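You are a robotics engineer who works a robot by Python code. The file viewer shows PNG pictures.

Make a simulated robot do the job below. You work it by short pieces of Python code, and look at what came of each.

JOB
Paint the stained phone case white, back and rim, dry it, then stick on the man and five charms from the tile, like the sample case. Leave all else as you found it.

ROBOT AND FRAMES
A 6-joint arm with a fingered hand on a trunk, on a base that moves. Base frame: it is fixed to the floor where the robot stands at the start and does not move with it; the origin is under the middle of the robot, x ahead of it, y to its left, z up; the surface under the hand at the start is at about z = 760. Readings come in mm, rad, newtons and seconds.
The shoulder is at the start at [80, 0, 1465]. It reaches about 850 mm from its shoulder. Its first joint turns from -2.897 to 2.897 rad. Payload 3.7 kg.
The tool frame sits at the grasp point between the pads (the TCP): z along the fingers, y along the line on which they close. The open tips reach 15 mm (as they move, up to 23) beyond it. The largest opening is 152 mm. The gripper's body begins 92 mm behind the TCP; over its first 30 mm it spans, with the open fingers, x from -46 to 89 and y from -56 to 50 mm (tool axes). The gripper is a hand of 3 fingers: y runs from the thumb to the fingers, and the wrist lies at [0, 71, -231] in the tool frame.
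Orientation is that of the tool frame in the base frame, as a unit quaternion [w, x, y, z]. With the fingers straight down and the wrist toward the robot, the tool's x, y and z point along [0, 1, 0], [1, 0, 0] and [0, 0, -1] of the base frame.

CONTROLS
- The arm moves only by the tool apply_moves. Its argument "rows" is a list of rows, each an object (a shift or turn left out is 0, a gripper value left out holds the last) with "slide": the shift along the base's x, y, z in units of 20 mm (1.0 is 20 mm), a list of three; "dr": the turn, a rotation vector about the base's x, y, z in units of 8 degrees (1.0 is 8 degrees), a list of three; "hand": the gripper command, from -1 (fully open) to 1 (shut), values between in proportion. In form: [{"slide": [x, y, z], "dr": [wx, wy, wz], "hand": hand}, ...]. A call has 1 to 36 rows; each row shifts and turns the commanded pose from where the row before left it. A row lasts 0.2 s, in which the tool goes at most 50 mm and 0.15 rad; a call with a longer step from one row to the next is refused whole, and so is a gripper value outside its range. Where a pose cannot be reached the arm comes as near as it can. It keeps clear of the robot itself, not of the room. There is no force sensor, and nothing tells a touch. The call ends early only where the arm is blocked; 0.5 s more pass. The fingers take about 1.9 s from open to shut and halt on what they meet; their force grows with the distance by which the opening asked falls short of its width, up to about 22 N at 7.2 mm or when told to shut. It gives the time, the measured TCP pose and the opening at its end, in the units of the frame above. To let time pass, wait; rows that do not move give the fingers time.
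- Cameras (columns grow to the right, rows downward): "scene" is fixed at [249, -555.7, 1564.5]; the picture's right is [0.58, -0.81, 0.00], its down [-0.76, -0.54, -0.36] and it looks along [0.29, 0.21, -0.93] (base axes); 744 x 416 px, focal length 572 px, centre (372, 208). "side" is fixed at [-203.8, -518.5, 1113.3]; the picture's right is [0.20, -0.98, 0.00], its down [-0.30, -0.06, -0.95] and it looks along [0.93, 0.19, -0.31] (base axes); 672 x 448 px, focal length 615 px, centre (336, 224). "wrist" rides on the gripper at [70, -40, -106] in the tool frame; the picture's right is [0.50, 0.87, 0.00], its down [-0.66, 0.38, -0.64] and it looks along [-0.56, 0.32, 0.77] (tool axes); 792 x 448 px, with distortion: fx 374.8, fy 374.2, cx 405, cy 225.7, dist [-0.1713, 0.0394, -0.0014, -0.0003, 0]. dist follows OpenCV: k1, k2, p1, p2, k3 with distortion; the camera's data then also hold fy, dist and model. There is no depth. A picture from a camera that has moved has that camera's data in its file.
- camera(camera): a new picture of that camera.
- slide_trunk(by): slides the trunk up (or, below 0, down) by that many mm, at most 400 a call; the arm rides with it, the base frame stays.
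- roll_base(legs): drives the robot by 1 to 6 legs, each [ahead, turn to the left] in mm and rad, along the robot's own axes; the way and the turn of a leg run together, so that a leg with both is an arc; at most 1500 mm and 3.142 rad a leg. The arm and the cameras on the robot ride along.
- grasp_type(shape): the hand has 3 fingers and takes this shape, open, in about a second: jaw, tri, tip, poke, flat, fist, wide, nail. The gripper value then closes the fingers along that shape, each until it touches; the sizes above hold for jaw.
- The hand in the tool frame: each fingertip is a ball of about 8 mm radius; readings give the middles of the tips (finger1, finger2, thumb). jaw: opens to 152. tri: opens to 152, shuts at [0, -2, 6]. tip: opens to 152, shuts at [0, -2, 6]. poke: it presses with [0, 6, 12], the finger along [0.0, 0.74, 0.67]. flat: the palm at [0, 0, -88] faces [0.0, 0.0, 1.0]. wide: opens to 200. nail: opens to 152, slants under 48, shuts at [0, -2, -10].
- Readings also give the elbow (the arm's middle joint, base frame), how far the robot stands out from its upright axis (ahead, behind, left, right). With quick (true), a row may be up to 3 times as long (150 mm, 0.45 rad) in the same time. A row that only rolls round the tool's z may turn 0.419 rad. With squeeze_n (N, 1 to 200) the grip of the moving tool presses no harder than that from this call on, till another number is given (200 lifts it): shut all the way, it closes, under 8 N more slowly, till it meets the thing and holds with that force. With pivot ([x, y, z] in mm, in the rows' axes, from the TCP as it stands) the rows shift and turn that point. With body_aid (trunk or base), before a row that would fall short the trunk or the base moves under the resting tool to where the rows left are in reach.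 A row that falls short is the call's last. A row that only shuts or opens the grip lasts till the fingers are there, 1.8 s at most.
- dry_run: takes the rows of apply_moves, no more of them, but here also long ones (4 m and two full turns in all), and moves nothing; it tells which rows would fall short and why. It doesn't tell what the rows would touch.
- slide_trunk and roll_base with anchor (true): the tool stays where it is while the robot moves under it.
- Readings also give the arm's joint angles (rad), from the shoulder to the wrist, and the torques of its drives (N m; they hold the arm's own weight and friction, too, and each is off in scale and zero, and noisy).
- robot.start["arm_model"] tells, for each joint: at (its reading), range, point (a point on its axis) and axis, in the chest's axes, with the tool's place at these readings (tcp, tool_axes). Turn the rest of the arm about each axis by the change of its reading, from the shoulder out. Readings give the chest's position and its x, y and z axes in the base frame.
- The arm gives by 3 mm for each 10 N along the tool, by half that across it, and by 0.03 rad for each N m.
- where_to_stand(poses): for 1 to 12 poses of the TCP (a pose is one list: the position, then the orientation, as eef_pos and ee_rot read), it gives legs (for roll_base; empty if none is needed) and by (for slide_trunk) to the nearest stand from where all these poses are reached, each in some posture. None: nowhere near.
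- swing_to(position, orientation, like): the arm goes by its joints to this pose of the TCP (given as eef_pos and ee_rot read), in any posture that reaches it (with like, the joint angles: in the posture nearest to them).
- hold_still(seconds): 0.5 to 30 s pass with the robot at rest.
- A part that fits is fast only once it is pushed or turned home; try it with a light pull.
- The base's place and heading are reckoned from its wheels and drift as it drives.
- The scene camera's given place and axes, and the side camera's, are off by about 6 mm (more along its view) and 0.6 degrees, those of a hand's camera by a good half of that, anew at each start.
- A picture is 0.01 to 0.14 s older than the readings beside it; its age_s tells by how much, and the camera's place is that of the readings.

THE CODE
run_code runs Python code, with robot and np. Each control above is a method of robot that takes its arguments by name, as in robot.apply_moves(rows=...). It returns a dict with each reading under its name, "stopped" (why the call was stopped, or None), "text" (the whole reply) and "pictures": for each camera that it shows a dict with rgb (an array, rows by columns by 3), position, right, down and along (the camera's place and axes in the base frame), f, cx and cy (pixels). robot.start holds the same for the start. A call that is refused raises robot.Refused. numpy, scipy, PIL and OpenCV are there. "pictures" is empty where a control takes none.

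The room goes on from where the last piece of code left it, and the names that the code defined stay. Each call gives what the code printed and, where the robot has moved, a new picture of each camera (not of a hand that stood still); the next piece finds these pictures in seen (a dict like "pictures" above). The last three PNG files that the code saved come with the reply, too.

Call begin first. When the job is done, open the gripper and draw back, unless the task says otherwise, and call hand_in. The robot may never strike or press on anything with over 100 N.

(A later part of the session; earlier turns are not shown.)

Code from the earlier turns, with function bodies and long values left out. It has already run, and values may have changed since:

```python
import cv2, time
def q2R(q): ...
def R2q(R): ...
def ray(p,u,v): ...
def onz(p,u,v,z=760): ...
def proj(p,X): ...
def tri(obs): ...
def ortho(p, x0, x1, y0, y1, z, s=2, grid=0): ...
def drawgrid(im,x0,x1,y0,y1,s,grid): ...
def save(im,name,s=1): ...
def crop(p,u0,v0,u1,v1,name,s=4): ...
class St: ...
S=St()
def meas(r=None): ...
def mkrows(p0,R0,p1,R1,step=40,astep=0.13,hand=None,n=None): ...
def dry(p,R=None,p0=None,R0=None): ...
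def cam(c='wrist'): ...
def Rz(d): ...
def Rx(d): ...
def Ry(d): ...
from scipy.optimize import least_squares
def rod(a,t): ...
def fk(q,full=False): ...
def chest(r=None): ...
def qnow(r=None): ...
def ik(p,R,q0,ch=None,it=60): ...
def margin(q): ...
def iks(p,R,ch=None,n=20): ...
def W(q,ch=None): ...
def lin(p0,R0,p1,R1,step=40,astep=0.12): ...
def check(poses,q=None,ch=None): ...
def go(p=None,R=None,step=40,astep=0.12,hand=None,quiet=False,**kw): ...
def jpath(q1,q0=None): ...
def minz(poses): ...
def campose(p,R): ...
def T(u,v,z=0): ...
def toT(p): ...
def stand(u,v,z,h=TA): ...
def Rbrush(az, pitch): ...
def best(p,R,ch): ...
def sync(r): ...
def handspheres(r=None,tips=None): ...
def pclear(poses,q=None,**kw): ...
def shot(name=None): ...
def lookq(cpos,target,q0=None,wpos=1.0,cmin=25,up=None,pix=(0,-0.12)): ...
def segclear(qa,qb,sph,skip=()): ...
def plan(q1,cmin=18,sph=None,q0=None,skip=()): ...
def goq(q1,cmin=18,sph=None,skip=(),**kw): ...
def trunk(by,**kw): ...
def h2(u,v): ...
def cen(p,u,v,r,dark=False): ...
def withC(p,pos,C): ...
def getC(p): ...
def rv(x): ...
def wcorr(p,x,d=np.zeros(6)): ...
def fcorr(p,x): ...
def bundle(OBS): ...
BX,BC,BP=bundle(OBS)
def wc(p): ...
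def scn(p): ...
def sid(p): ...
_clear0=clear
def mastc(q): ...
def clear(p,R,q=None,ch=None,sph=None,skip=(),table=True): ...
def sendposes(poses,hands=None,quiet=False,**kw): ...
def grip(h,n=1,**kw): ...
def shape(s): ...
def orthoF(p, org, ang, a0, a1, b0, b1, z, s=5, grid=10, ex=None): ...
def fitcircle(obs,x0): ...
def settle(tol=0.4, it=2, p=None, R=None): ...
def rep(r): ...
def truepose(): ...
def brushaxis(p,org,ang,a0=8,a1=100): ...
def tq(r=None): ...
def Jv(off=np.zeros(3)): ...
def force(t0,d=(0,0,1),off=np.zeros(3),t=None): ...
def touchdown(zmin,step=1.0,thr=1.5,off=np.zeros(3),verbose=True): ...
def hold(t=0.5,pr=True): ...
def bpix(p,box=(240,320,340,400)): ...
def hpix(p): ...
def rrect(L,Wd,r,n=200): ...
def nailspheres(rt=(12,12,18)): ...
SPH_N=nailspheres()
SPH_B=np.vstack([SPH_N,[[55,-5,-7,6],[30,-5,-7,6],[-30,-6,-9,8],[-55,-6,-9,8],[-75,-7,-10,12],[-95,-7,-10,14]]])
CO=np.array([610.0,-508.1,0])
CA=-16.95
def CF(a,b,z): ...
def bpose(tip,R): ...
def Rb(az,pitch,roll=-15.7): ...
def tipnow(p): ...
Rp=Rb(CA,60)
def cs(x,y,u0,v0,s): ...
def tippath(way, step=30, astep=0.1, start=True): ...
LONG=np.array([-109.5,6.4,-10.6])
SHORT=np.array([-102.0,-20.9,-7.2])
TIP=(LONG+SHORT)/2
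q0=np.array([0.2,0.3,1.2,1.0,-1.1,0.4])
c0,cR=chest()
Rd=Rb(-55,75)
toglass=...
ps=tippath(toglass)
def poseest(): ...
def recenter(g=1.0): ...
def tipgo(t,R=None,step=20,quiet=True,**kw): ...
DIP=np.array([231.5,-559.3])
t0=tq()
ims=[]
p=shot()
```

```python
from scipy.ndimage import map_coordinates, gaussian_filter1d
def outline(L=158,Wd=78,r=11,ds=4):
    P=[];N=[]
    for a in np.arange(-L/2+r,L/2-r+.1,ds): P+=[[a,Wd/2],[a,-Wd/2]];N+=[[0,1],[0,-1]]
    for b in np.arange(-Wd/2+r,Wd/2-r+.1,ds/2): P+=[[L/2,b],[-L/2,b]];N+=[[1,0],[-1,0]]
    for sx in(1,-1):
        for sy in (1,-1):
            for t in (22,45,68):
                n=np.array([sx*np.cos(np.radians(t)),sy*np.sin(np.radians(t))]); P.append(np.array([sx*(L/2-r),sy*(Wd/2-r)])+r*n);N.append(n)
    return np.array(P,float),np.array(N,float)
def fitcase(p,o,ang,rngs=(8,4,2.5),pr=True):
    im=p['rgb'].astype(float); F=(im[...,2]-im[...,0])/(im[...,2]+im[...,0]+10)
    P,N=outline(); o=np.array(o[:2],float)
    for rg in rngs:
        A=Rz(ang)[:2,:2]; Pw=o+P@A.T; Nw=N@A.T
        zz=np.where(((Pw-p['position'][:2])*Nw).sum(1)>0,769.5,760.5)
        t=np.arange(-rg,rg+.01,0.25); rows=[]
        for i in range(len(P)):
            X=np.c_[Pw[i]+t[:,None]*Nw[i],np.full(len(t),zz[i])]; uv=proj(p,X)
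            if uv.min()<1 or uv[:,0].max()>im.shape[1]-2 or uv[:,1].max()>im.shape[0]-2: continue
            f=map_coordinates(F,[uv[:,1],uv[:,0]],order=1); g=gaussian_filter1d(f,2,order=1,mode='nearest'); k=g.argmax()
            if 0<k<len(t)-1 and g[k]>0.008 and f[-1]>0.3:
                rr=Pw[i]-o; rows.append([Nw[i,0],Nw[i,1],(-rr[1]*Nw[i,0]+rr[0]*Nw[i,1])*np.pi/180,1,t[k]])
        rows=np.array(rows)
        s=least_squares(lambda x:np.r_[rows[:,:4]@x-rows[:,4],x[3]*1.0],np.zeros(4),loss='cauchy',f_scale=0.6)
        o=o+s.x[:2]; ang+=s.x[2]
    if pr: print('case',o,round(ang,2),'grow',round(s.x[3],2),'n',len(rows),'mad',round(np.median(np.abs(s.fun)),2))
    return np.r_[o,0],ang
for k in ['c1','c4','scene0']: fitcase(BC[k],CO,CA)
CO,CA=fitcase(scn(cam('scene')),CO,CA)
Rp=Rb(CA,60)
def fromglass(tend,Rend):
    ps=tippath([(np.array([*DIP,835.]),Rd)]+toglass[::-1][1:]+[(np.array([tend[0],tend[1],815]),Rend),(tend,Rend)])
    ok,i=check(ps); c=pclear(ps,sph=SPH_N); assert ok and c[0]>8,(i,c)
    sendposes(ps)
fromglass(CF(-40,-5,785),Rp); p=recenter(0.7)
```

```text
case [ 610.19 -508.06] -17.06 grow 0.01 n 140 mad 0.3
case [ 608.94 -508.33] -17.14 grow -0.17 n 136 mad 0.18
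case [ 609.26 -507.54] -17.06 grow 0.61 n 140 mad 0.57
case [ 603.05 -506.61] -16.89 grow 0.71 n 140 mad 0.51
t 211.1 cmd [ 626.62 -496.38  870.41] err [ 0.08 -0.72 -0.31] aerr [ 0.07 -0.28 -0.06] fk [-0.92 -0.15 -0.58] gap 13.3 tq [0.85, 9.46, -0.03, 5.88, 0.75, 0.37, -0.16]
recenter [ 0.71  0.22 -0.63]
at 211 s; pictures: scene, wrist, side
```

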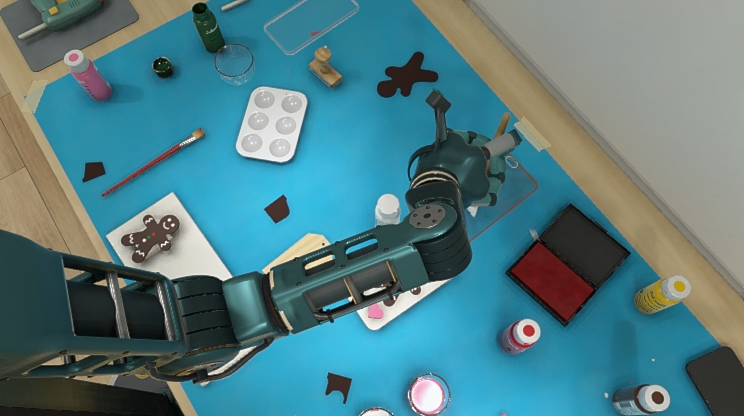

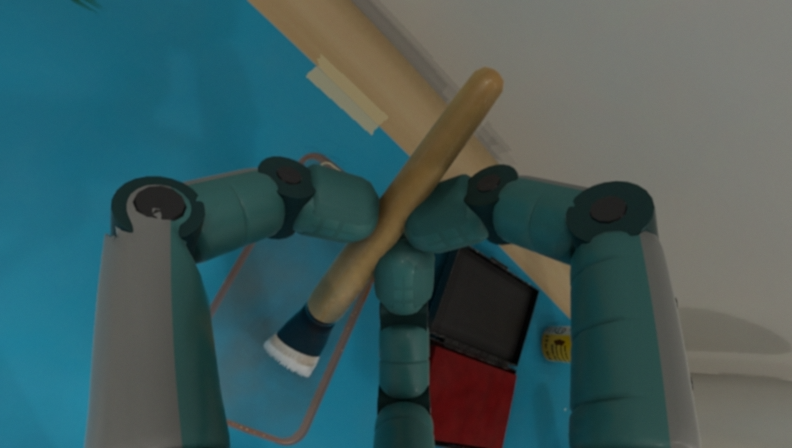

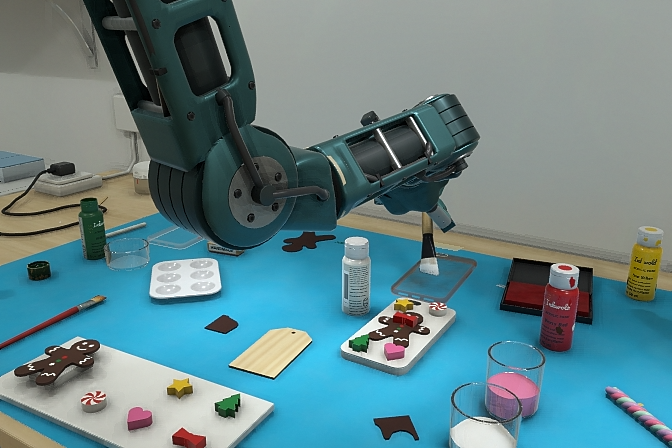

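```python
def toC(X): return Rz(CA).T@(np.array(X)-CO)
ims=[];a=-50
tipgo(CF(a,-5,779))
for z in [777,775.5,774,773,772]:
    a+=14; tipgo(CF(a,-5,z),step=7); p=shot(); 
    print(z,toC(tipnow(p)),toC((lambda a:a[0]+a[1]@TIP)(W(qnow()))),tq()); ims.append(p['rgb'][270:448,205:385])
tipgo(CF(a+5,-5,795)); p=shot(); ims.append(p['rgb'][270:448,205:385])
save(np.vstack([np.hstack(ims[:3]),np.hstack(ims[3:])]),'a.png',2.8)
crop(cam('side'),380,220,490,310,'s.png',7)
```

```text
777 [-34.89  -3.44 776.88] [-36.95  -4.77 777.04] [ 0.8  10.02  5.6   0.77  0.39 -0.23]
775.5 [-21.13  -5.78 776.79] [-22.38  -5.87 776.32] [ 0.54 10.13  5.89  0.72  0.38 -0.15]
774 [ -6.5   -5.04 774.98] [ -8.13  -5.16 774.74] [ 0.58 11.19  5.61  0.72  0.38 -0.19]
773 [  7.07  -2.78 773.88] [  6.91  -4.99 774.37] [ 0.37 11.64  5.62  0.72  0.36 -0.18]
772 [ 22.7   -4.56 771.22] [ 19.96  -5.74 772.33] [ 0.48 12.02  5.84  0.64  0.29 -0.17]
at 218 s; pictures: scene, wrist, side, a.png, s.png
```

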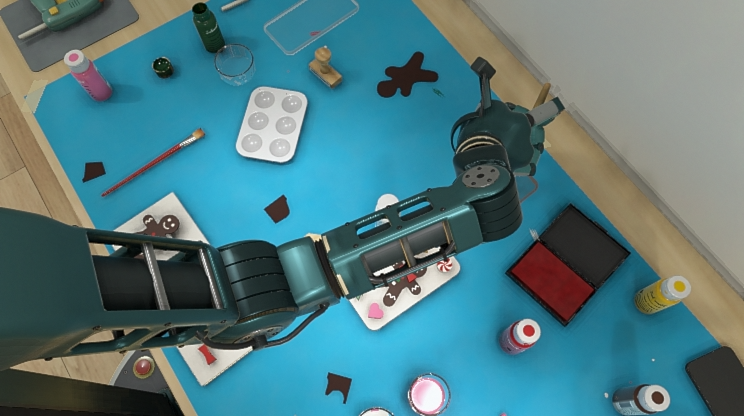

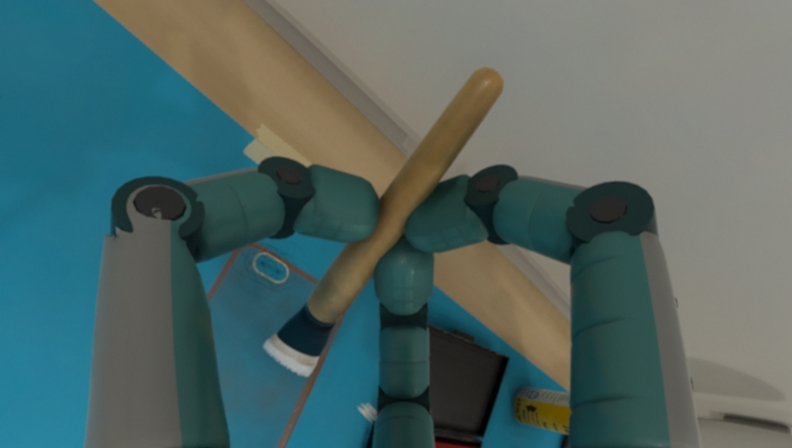

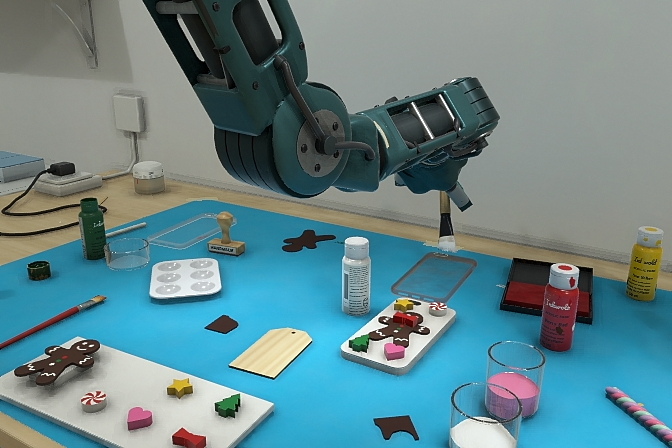

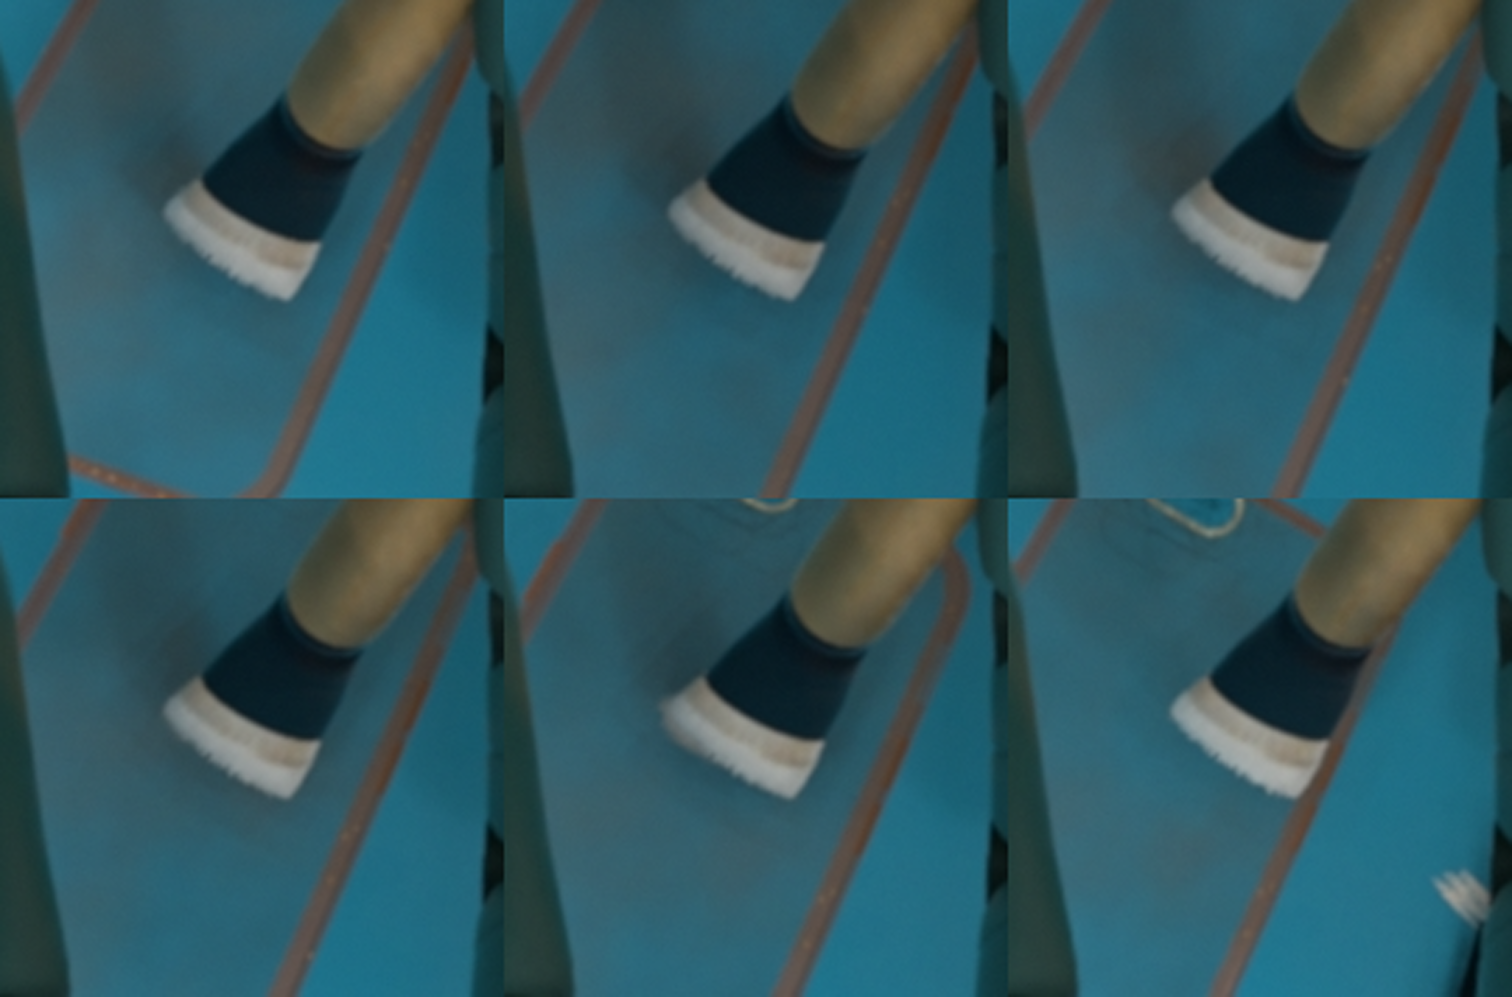

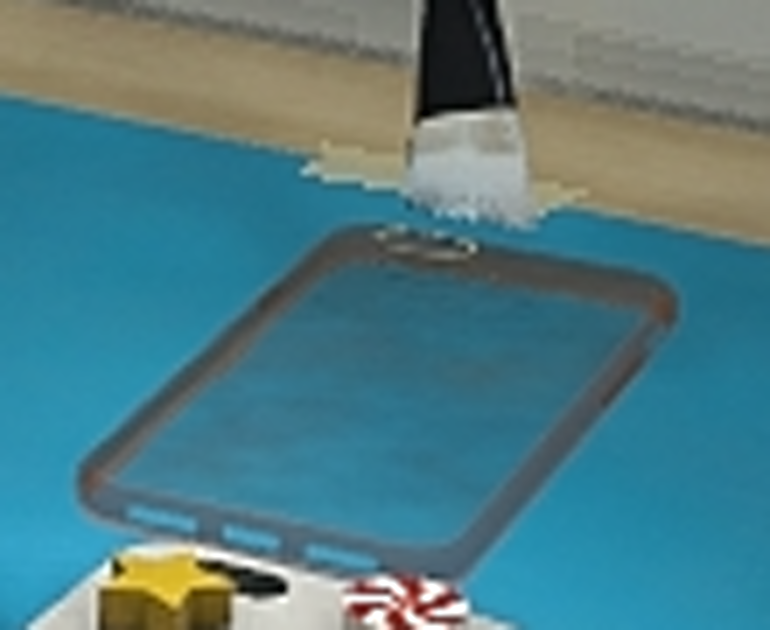

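```python
def fktip(): a=W(qnow()); return a[0]+a[1]@TIP
tipgo(CF(-55,-5,785),step=30); tipgo(CF(-50,-5,775))
ims=[];a=-50
for z in [772,771,771,770.5,770]:
    a+=16; tipgo(CF(a,-5,z),step=6); p=shot(); 
    print(z,toC(tipnow(p)),toC(fktip()),tq()); ims.append(p['rgb'][270:448,205:385])
tipgo(CF(a+5,-5,795)); p=shot(); ims.append(p['rgb'][270:448,205:385])
save(np.vstack([np.hstack(ims[:3]),np.hstack(ims[3:])]),'a.png',2.8)
s=cam('side'); crop(s,380,220,490,310,'s.png',7)
fitcase(wc(p),CO,CA)
```

```text
772 [-31.16  -4.09 773.36] [-32.39  -6.76 773.23] [ 0.4  10.44  5.51  0.72  0.45 -0.21]
771 [-17.02  -4.31 772.29] [-17.37  -5.99 772.45] [ 0.53 10.36  5.86  0.71  0.36 -0.19]
771 [ -0.71  -2.84 773.05] [ -1.26  -5.13 772.84] [ 0.59 11.18  5.89  0.72  0.38 -0.19]
770.5 [ 15.83  -3.53 771.31] [ 14.83  -5.81 771.13] [ 0.51 11.59  5.82  0.7   0.36 -0.18]
770 [ 30.92  -3.23 771.21] [ 30.65  -5.8  771.52] [ 0.69 12.63  5.79  0.71  0.33 -0.16]
case [ 602.65 -506.92] -17.21 grow 0.03 n 47 mad 0.03
at 226 s; pictures: scene, wrist, side, a.png, s.png
```

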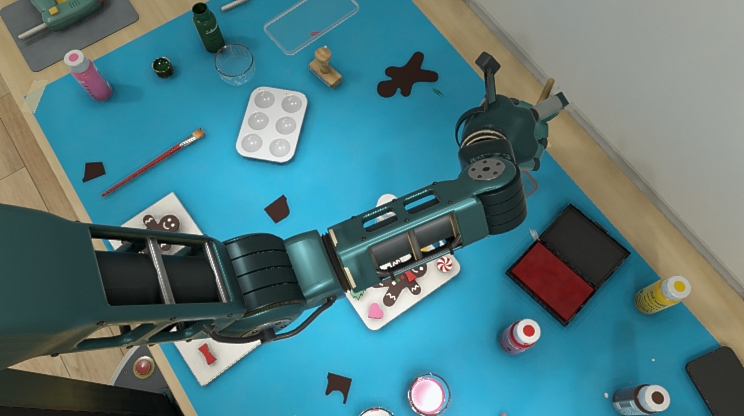

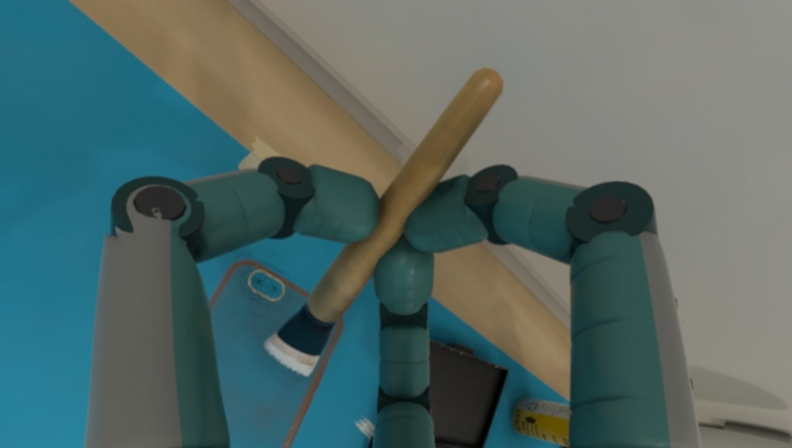

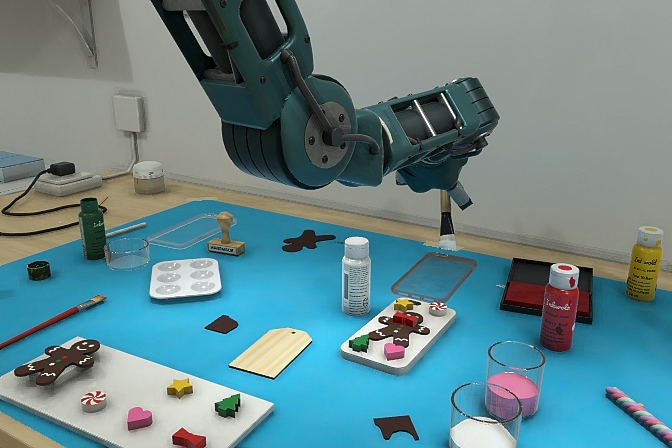

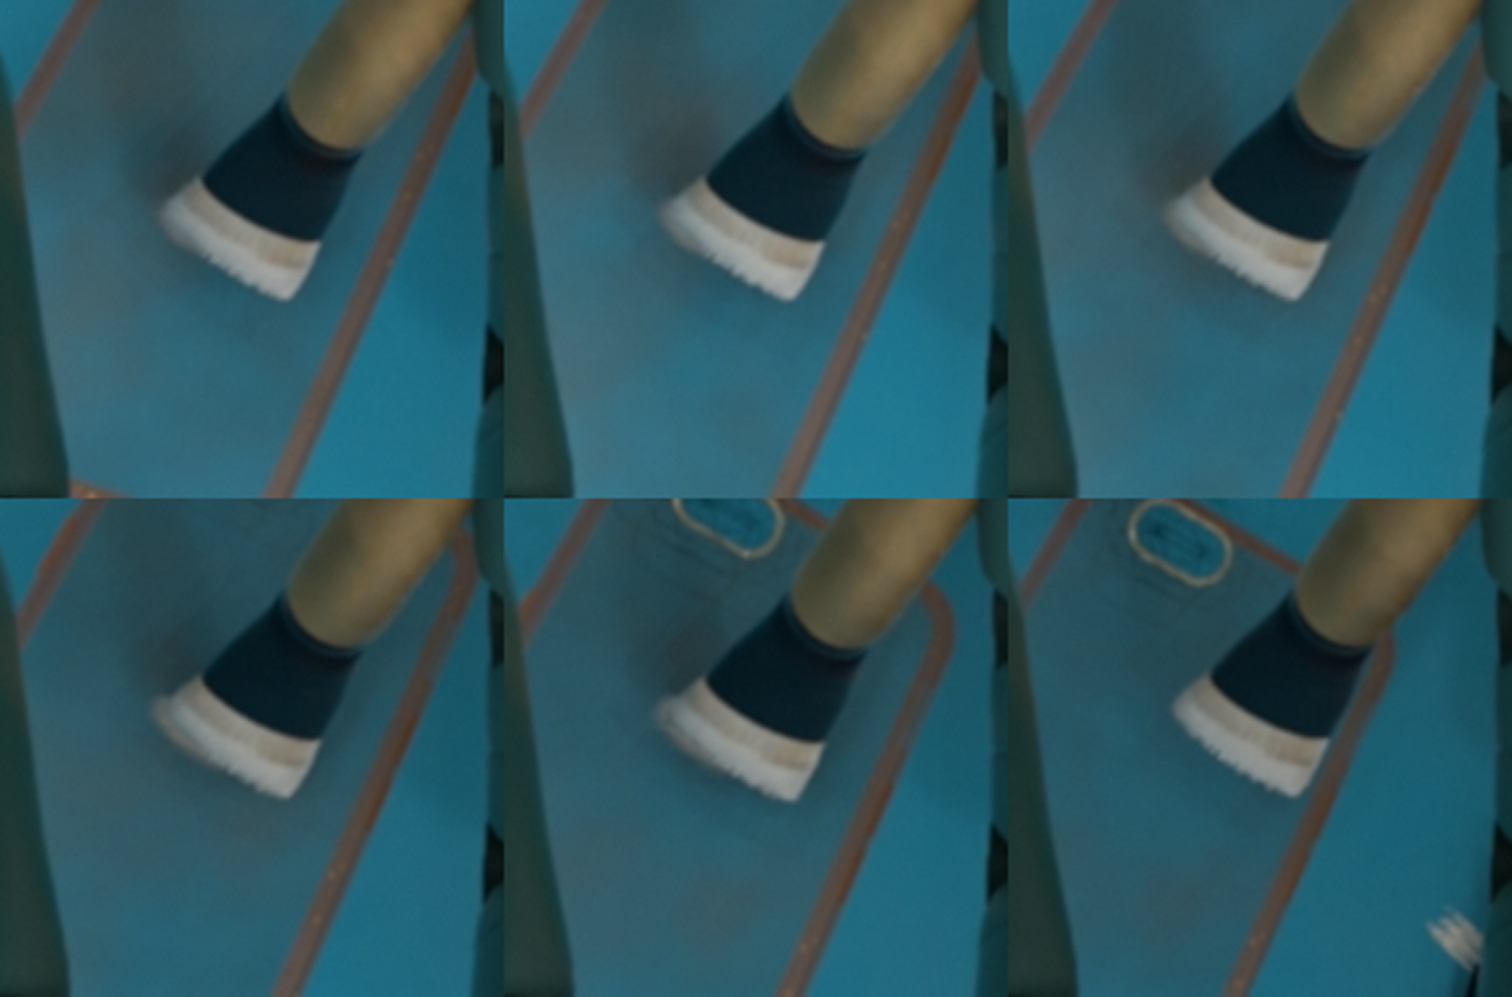

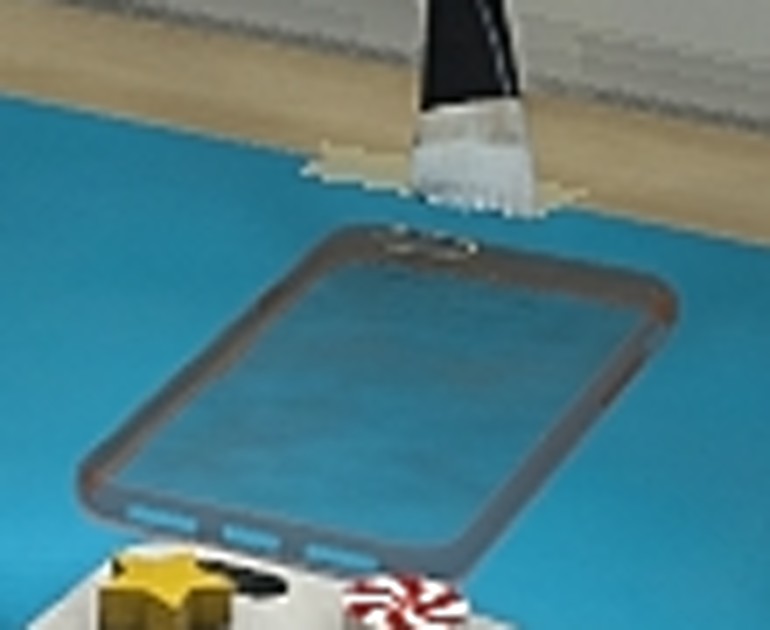

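```python
tipgo(CF(-55,-5,785),step=30); tipgo(CF(-55,-5,773))
ims=[];a=-55
for z in [770,769,768.5,768,767.5]:
    a+=16; tipgo(CF(a,-5,z),step=6); p=shot(); 
    print(z,toC(tipnow(p)),toC(fktip()),tq()); ims.append(p['rgb'][270:448,205:385])
tipgo(CF(a+5,-5,795)); p=shot(); ims.append(p['rgb'][270:448,205:385])
save(np.vstack([np.hstack(ims[:3]),np.hstack(ims[3:])]),'a.png',2.8)
s=cam('side'); crop(s,380,220,490,310,'s.png',7)
fitcase(wc(p),CO,CA)
```

```text
770 [-37.06  -3.76 772.59] [-38.2   -6.23 770.51] [ 0.94 10.11  5.19  0.71  0.35 -0.19]
769 [-20.74  -2.69 769.88] [-21.84  -5.55 770.39] [ 0.54 10.06  5.79  0.68  0.32 -0.17]
768.5 [ -4.81  -4.34 770.2 ] [ -5.66  -5.72 769.5 ] [ 0.42 11.05  5.71  0.67  0.4  -0.16]
768 [ 11.29  -2.7  769.35] [ 10.59  -4.96 769.76] [ 0.11 11.4   5.68  0.62  0.49 -0.16]
767.5 [ 25.21  -3.31 768.38] [ 25.06  -4.88 768.2 ] [ 0.45 12.14  5.52  0.57  0.3  -0.14]
case [ 602.67 -504.59] -17.65 grow 0.21 n 35 mad 0.13
at 235 s; pictures: scene, wrist, side, a.png, s.png
```

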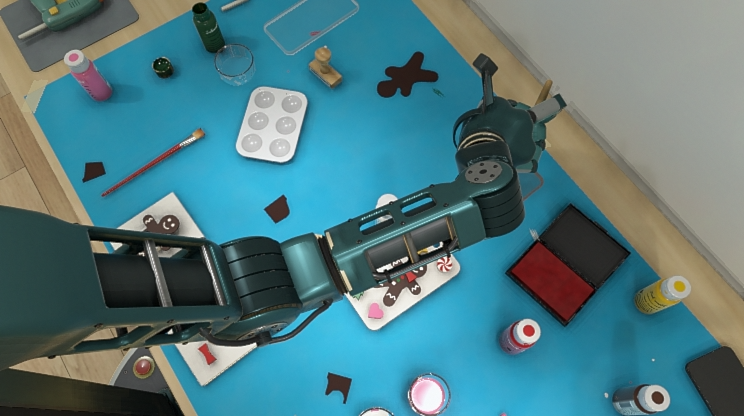

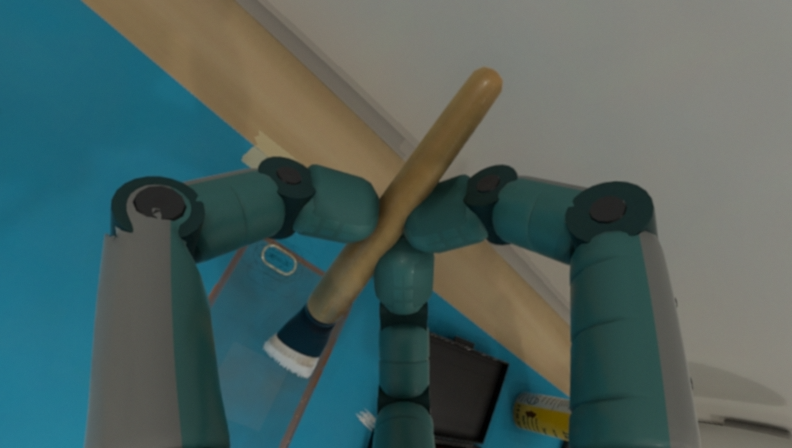

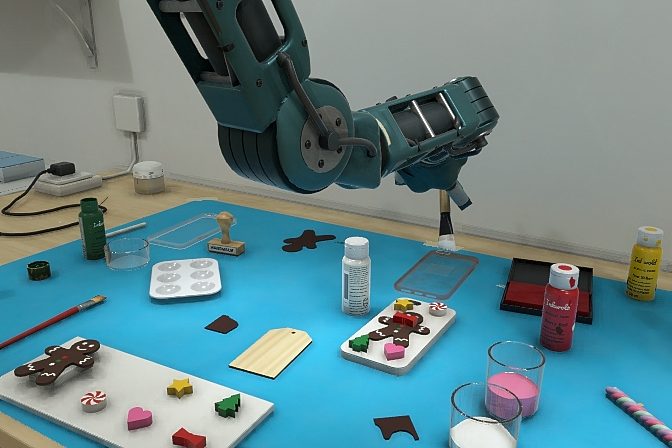

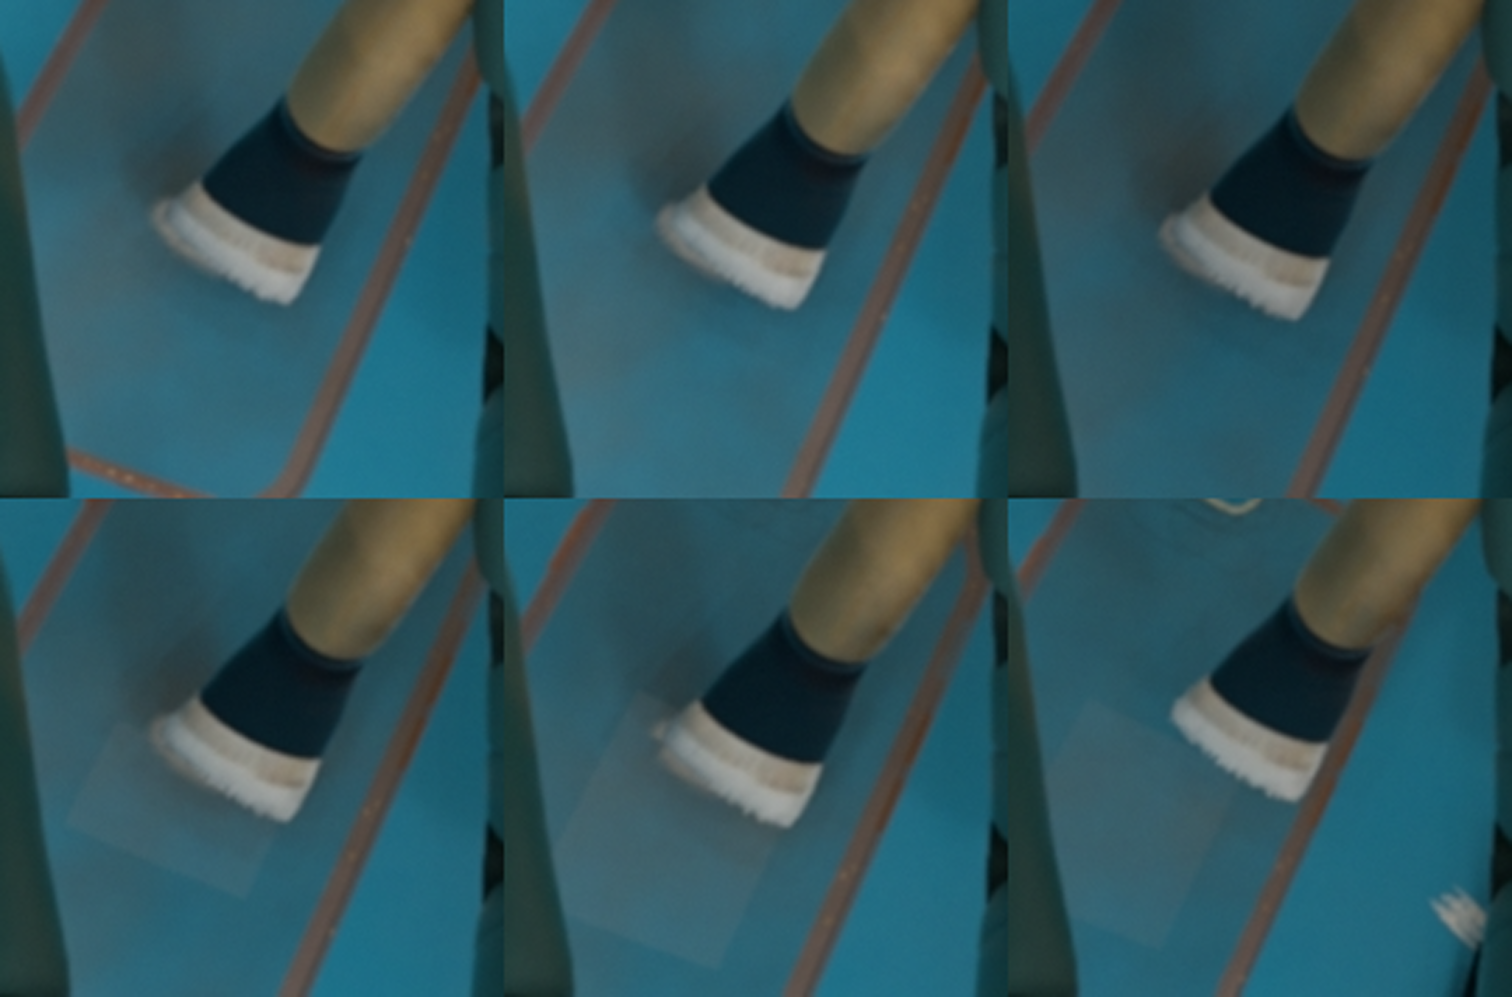

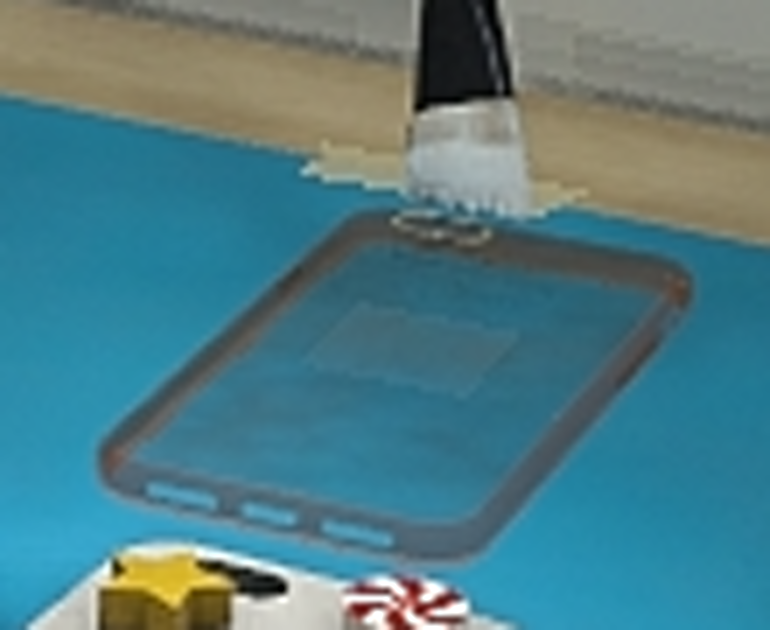

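```python
pw=wc(p); ss=sid(s)
o1,a1=fitcase(ss,CF(8,0,0),CA,rngs=(10,6,4)); o2,a2=fitcase(pw,CF(8,0,0),CA); fitcase(BC['side0'],[609.5,-508],-17.1,rngs=(10,6,4))
def enh(im): return np.clip((im.astype(float)-40)*2.2,0,255).astype(np.uint8)
save(np.hstack([orthoF(pw,o2,a2,-90,90,-50,50,770,5),orthoF(ss,o2,a2,-90,90,-50,50,770,5)]),'o.png')
```

```text
case [ 610.16 -510.46] -17.1 grow -0.94 n 122 mad 0.42
case [ 614.95 -508.61] -17.58 grow 0.11 n 53 mad 0.1
case [ 604.51 -508.37] -16.96 grow -0.91 n 105 mad 0.24
at 235 s; pictures: o.png
```

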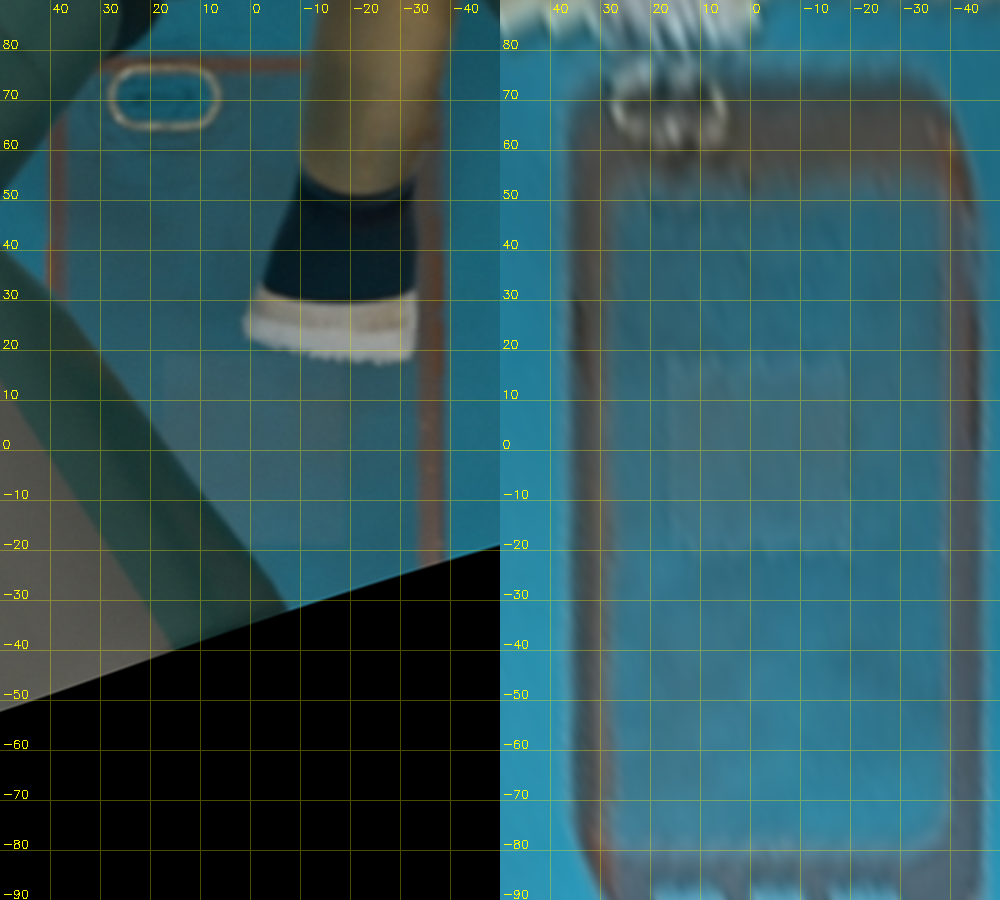

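```python
CO,CA=o2,a2; Rp=Rb(CA,60)
def look(a=30,b=-5,z=800,R=None,fit=True):
    global CO,CA
    tipgo(CF(a,b,z),R); p=wc(shot()); 
    if fit: CO,CA=fitcase(p,CO,CA,rngs=(14,6,3))
    return p
ims=[];ims2=[]
def stroke(pts,step=10,R=None):
    R=S.R if R is None else R
    ps=tippath([(CF(*t),R) for t in pts],step=step); ok,i=check(ps); assert ok,i
    sendposes(ps,quiet=True)
for d in [-1,1,-1]:
    tipgo(CF(-d*25,0,778),Rp); stroke([(-d*25,0,769),(-d*20,0,768.3),(d*25,0,768.3)]); print(toC(fktip()),tq())
    tipgo(CF(d*25,0,780)); p=look(40); s=cam('side')
    ims.append(orthoF(p,CO,CA,-40,90,-50,50,770,4)); ims2.append(cv2.resize(s['rgb'][230:310,385:485],None,fx=4,fy=4,interpolation=cv2.INTER_CUBIC))
save(np.vstack([np.hstack(ims),np.hstack(ims2)]),'a.png')
```

```text
[-23.63  -1.79 769.36] [0.59 9.31 3.96 0.4  0.12 0.01]
case [ 614.43 -509.73] -13.85 grow 0.0 n 19 mad 0.21
[ 23.45  -0.63 771.44] [ 0.17 12.68  5.    0.61  0.39 -0.18]
case [ 604.94 -508.4 ] -15.11 grow 0.18 n 18 mad 0.19
[-26.26  -1.14 772.03] [ 0.22  9.55  5.3   0.5   0.28 -0.09]
case [ 611.53 -511.44] -10.13 grow -0.0 n 20 mad 0.51
at 249 s; pictures: scene, wrist, side, a.png
```

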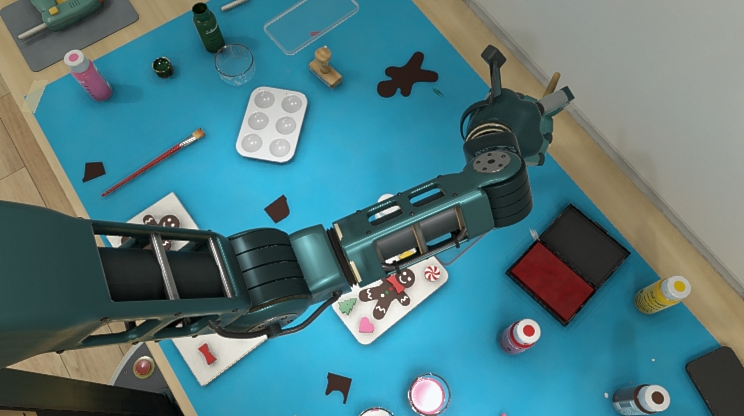

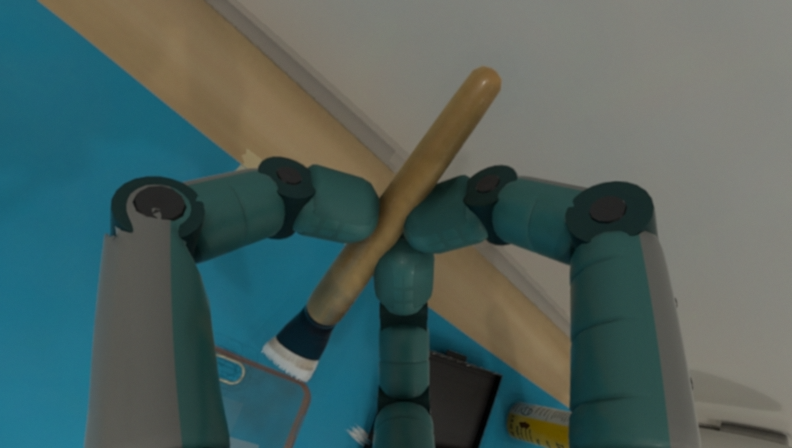

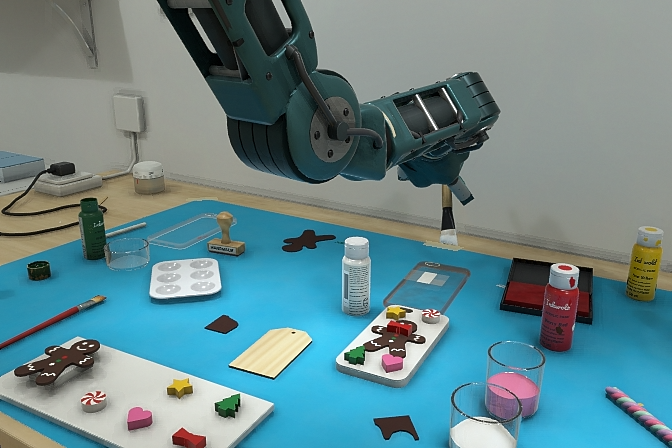

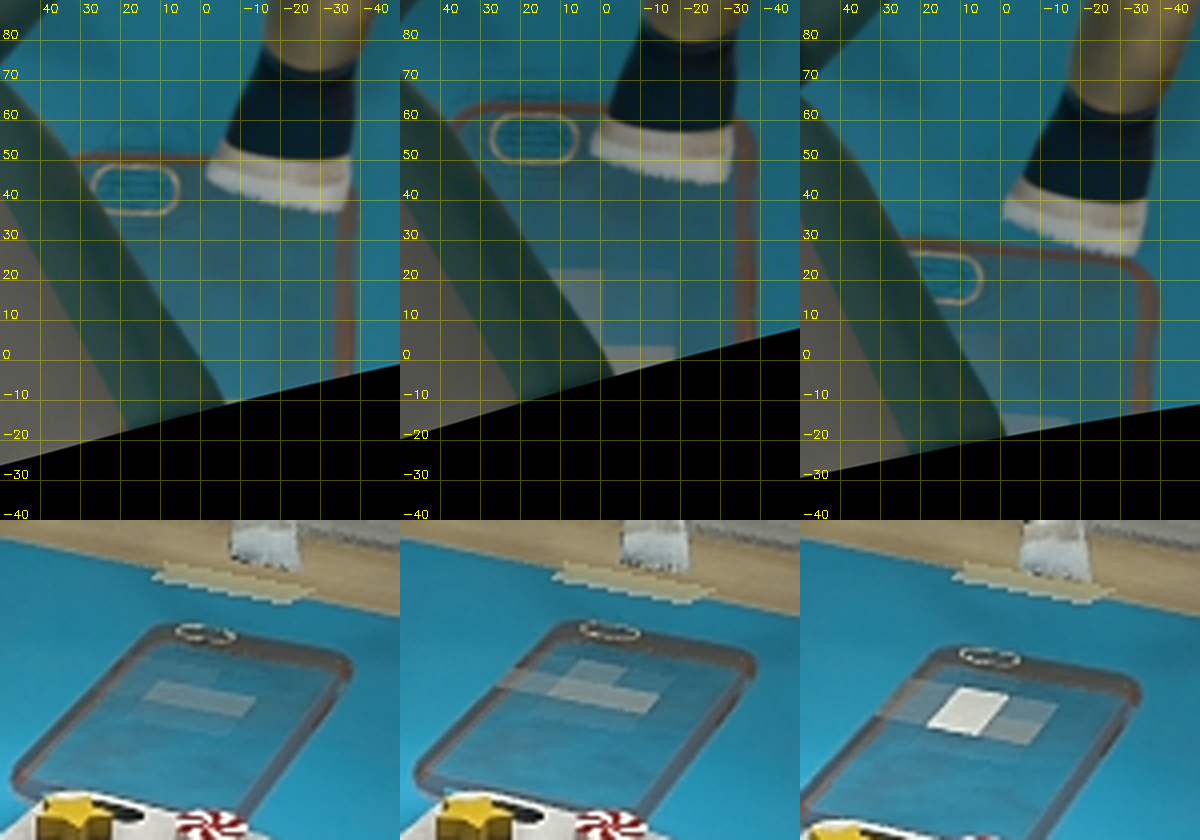

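```python
def blue(p):
    im=p['rgb'].astype(np.float32); return (im[...,2]-im[...,0])/(im[...,2]+im[...,0]+10)
def findcase(ps,o,ang,ra=45,rb=20,rt=16,pr=True):
    P,N=outline(); best_=[]
    Fs=[blue(p) for p in ps]
    da,db=np.meshgrid(np.arange(-ra,ra+.1,1.5),np.arange(-rb,rb+.1,1.5),indexing='ij'); D=np.stack([da.ravel(),db.ravel()],1)@Rz(ang)[:2,:2].T+np.array(o[:2])
    for th in np.arange(ang-rt,ang+rt+.1,1.0):
        A=Rz(th)[:2,:2]; Nw=N@A.T; sc=0
        for p,F in zip(ps,Fs):
            zz=np.where((((o[:2]+P@A.T)-p['position'][:2])*Nw).sum(1)>0,769.5,760.5); v=[]
            for t in (-1.3,2.0):
                X=D[:,None,:]+(P@A.T+t*Nw)[None]; X=np.concatenate([X,np.broadcast_to(zz[None,:,None],X.shape[:2]+(1,))],2)
                uv=proj(p,X.reshape(-1,3)).astype(np.float32).reshape(len(D),-1,2)
                v.append(cv2.remap(F,uv[...,0],uv[...,1],cv2.INTER_LINEAR,borderValue=0))
            sc=sc+(np.clip(v[1]-v[0],0,0.3)*(v[1]>0.35)).sum(1)
        k=sc.argmax(); best_.append((sc[k],th,D[k]))
    s_,th,oo=max(best_,key=lambda x:x[0])
    if pr: print('coarse',round(float(s_),1),oo,th)
    return fitcase(ps[0],oo,th,rngs=(3.5,2.5),pr=pr)
def aside(n=3):
    ps=tippath([(np.r_[(S.p+S.R@TIP)[:2],835.],S.R)]+toglass[:n]); ok,i=check(ps); c=pclear(ps,sph=SPH_N); assert ok and c[0]>8,(i,c); sendposes(ps,quiet=True)
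aside(4)
sc=scn(cam('scene')); CO,CA=findcase([sc],np.array([565,-500.,0]),-12,ra=20)
SO0,SA0=fitcase(BC['scene0'],[427,-474],-20); SO,SA=findcase([sc],np.array([402,-466.,0]),-20,ra=20)
save(ortho(sc,300,720,-620,-380,770,2.5,20),'o.png')
```

```text
coarse 27.1 [ 562.94 -500.07] -15.0
case [ 560.64 -498.94] -14.53 grow 1.09 n 110 mad 0.17
case [ 427.66 -473.78] -20.26 grow 1.5 n 140 mad 0.01
coarse 20.5 [ 404.18 -467.32] -16.0
case [ 403.9  -469.88] -16.23 grow 1.54 n 105 mad 0.1
at 254 s; pictures: scene, wrist, side, o.png
```

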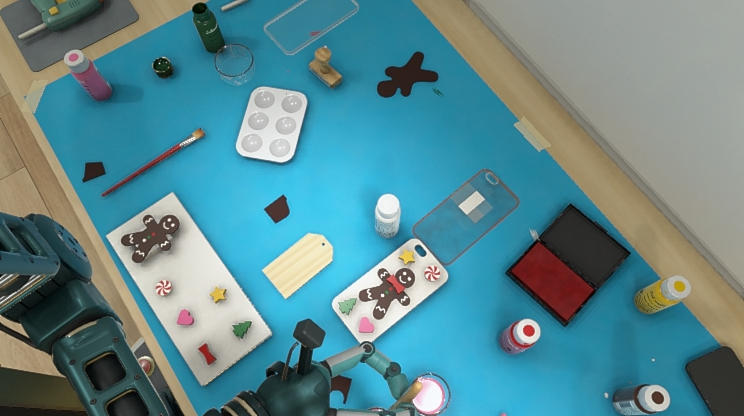

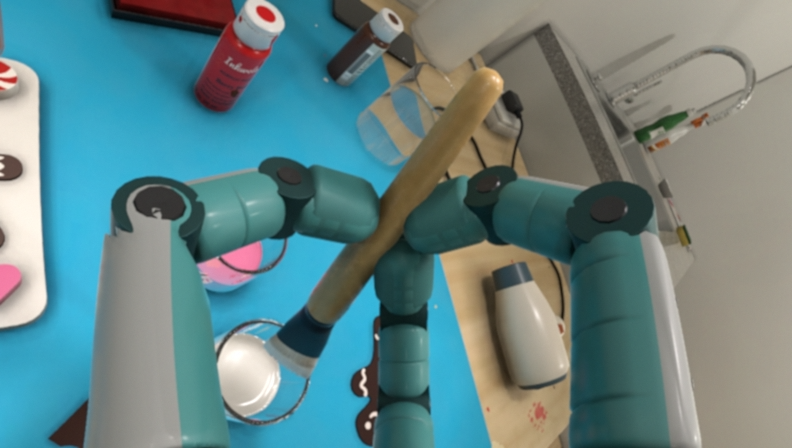

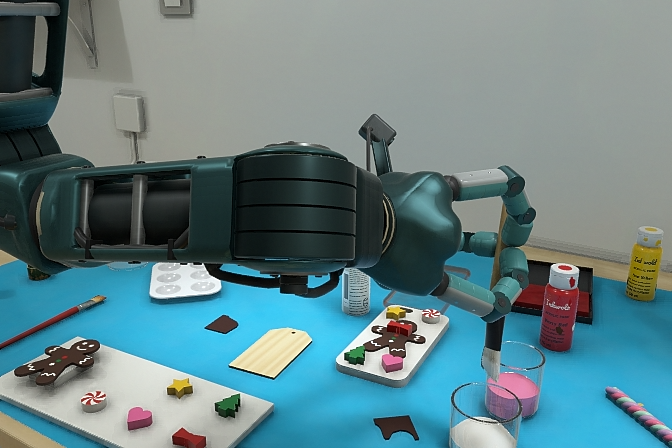

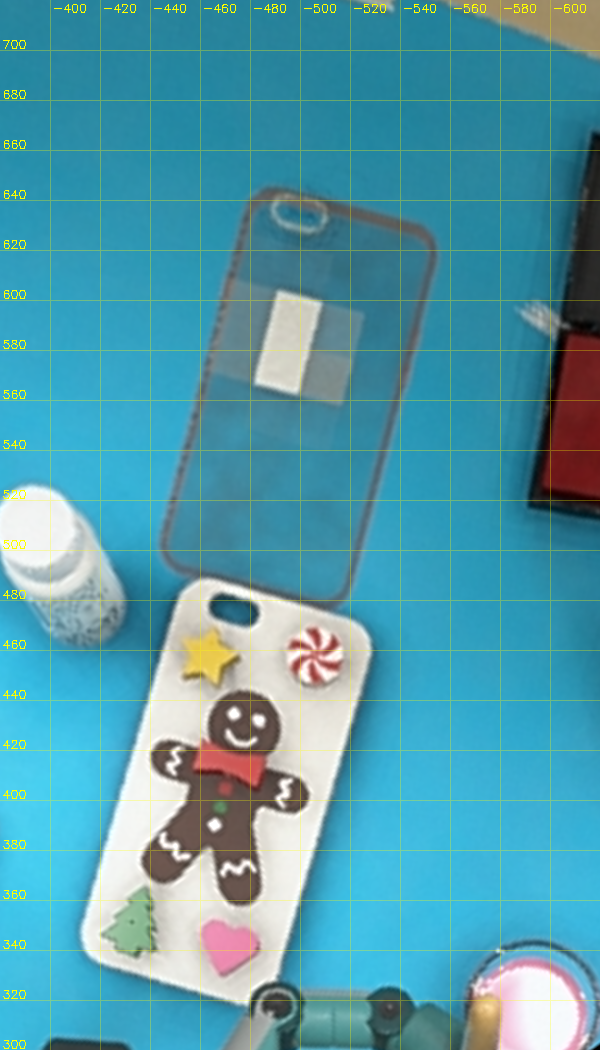

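```python
def dip(z=767.5,t=0.8):
    tipgo([*DIP,820],Rd); tipgo([*DIP,785],step=15); recenter(0.6); tipgo([*DIP,z],step=8); 
    robot.hold_still(seconds=t); tipgo([*DIP,800],step=10)
dip()
Rp=Rb(CA,60)
def pull(b,a0,a1,z,step=10,zup=785):
    way=[(CF(a0-3,b,776),Rp),(CF(a0,b,z),Rp),(CF(a1,b,z),Rp)]
    ps=tippath(way,step=step); c=pclear(ps,sph=SPH_N); ok,i=check(ps); assert ok and c[0]>6,(i,c)
    sendposes(ps,quiet=True); print('end',toC(fktip()),tq())
    tipgo(CF(a1+2,b,zup))
fromglass(CF(-68,-18,782),Rp); recenter(0.6); print(tq())
pull(-18,-65,70,768.8)
aside(3); sc=scn(cam('scene')); CO,CA=findcase([sc],CO,CA)
save(orthoF(sc,CO,CA,-95,95,-55,55,770,5,19),'o.png')
```

```text
recenter [ 1.5  -0.22  0.87]
t 262.9 cmd [ 553.42 -493.31  867.41] err [ 0.58 -0.79  0.39] aerr [ 0.11 -0.46 -0.11] fk [0.64 0.43 1.89] gap 13.2 tq [0.28, 7.39, -0.02, 5.68, 0.72, 0.39, -0.16]
recenter [0.79 0.49 0.81]
[ 0.28  7.39  5.68  0.72  0.39 -0.16]
end [ 68.98 -18.24 769.64] [ 0.76 12.19  5.61  0.63  0.21 -0.15]
coarse 35.8 [ 567.78 -501.31] -14.528225880924293
case [ 566.02 -500.5 ] -14.43 grow 1.02 n 121 mad 0.2
at 271 s; pictures: scene, wrist, side, o.png
```

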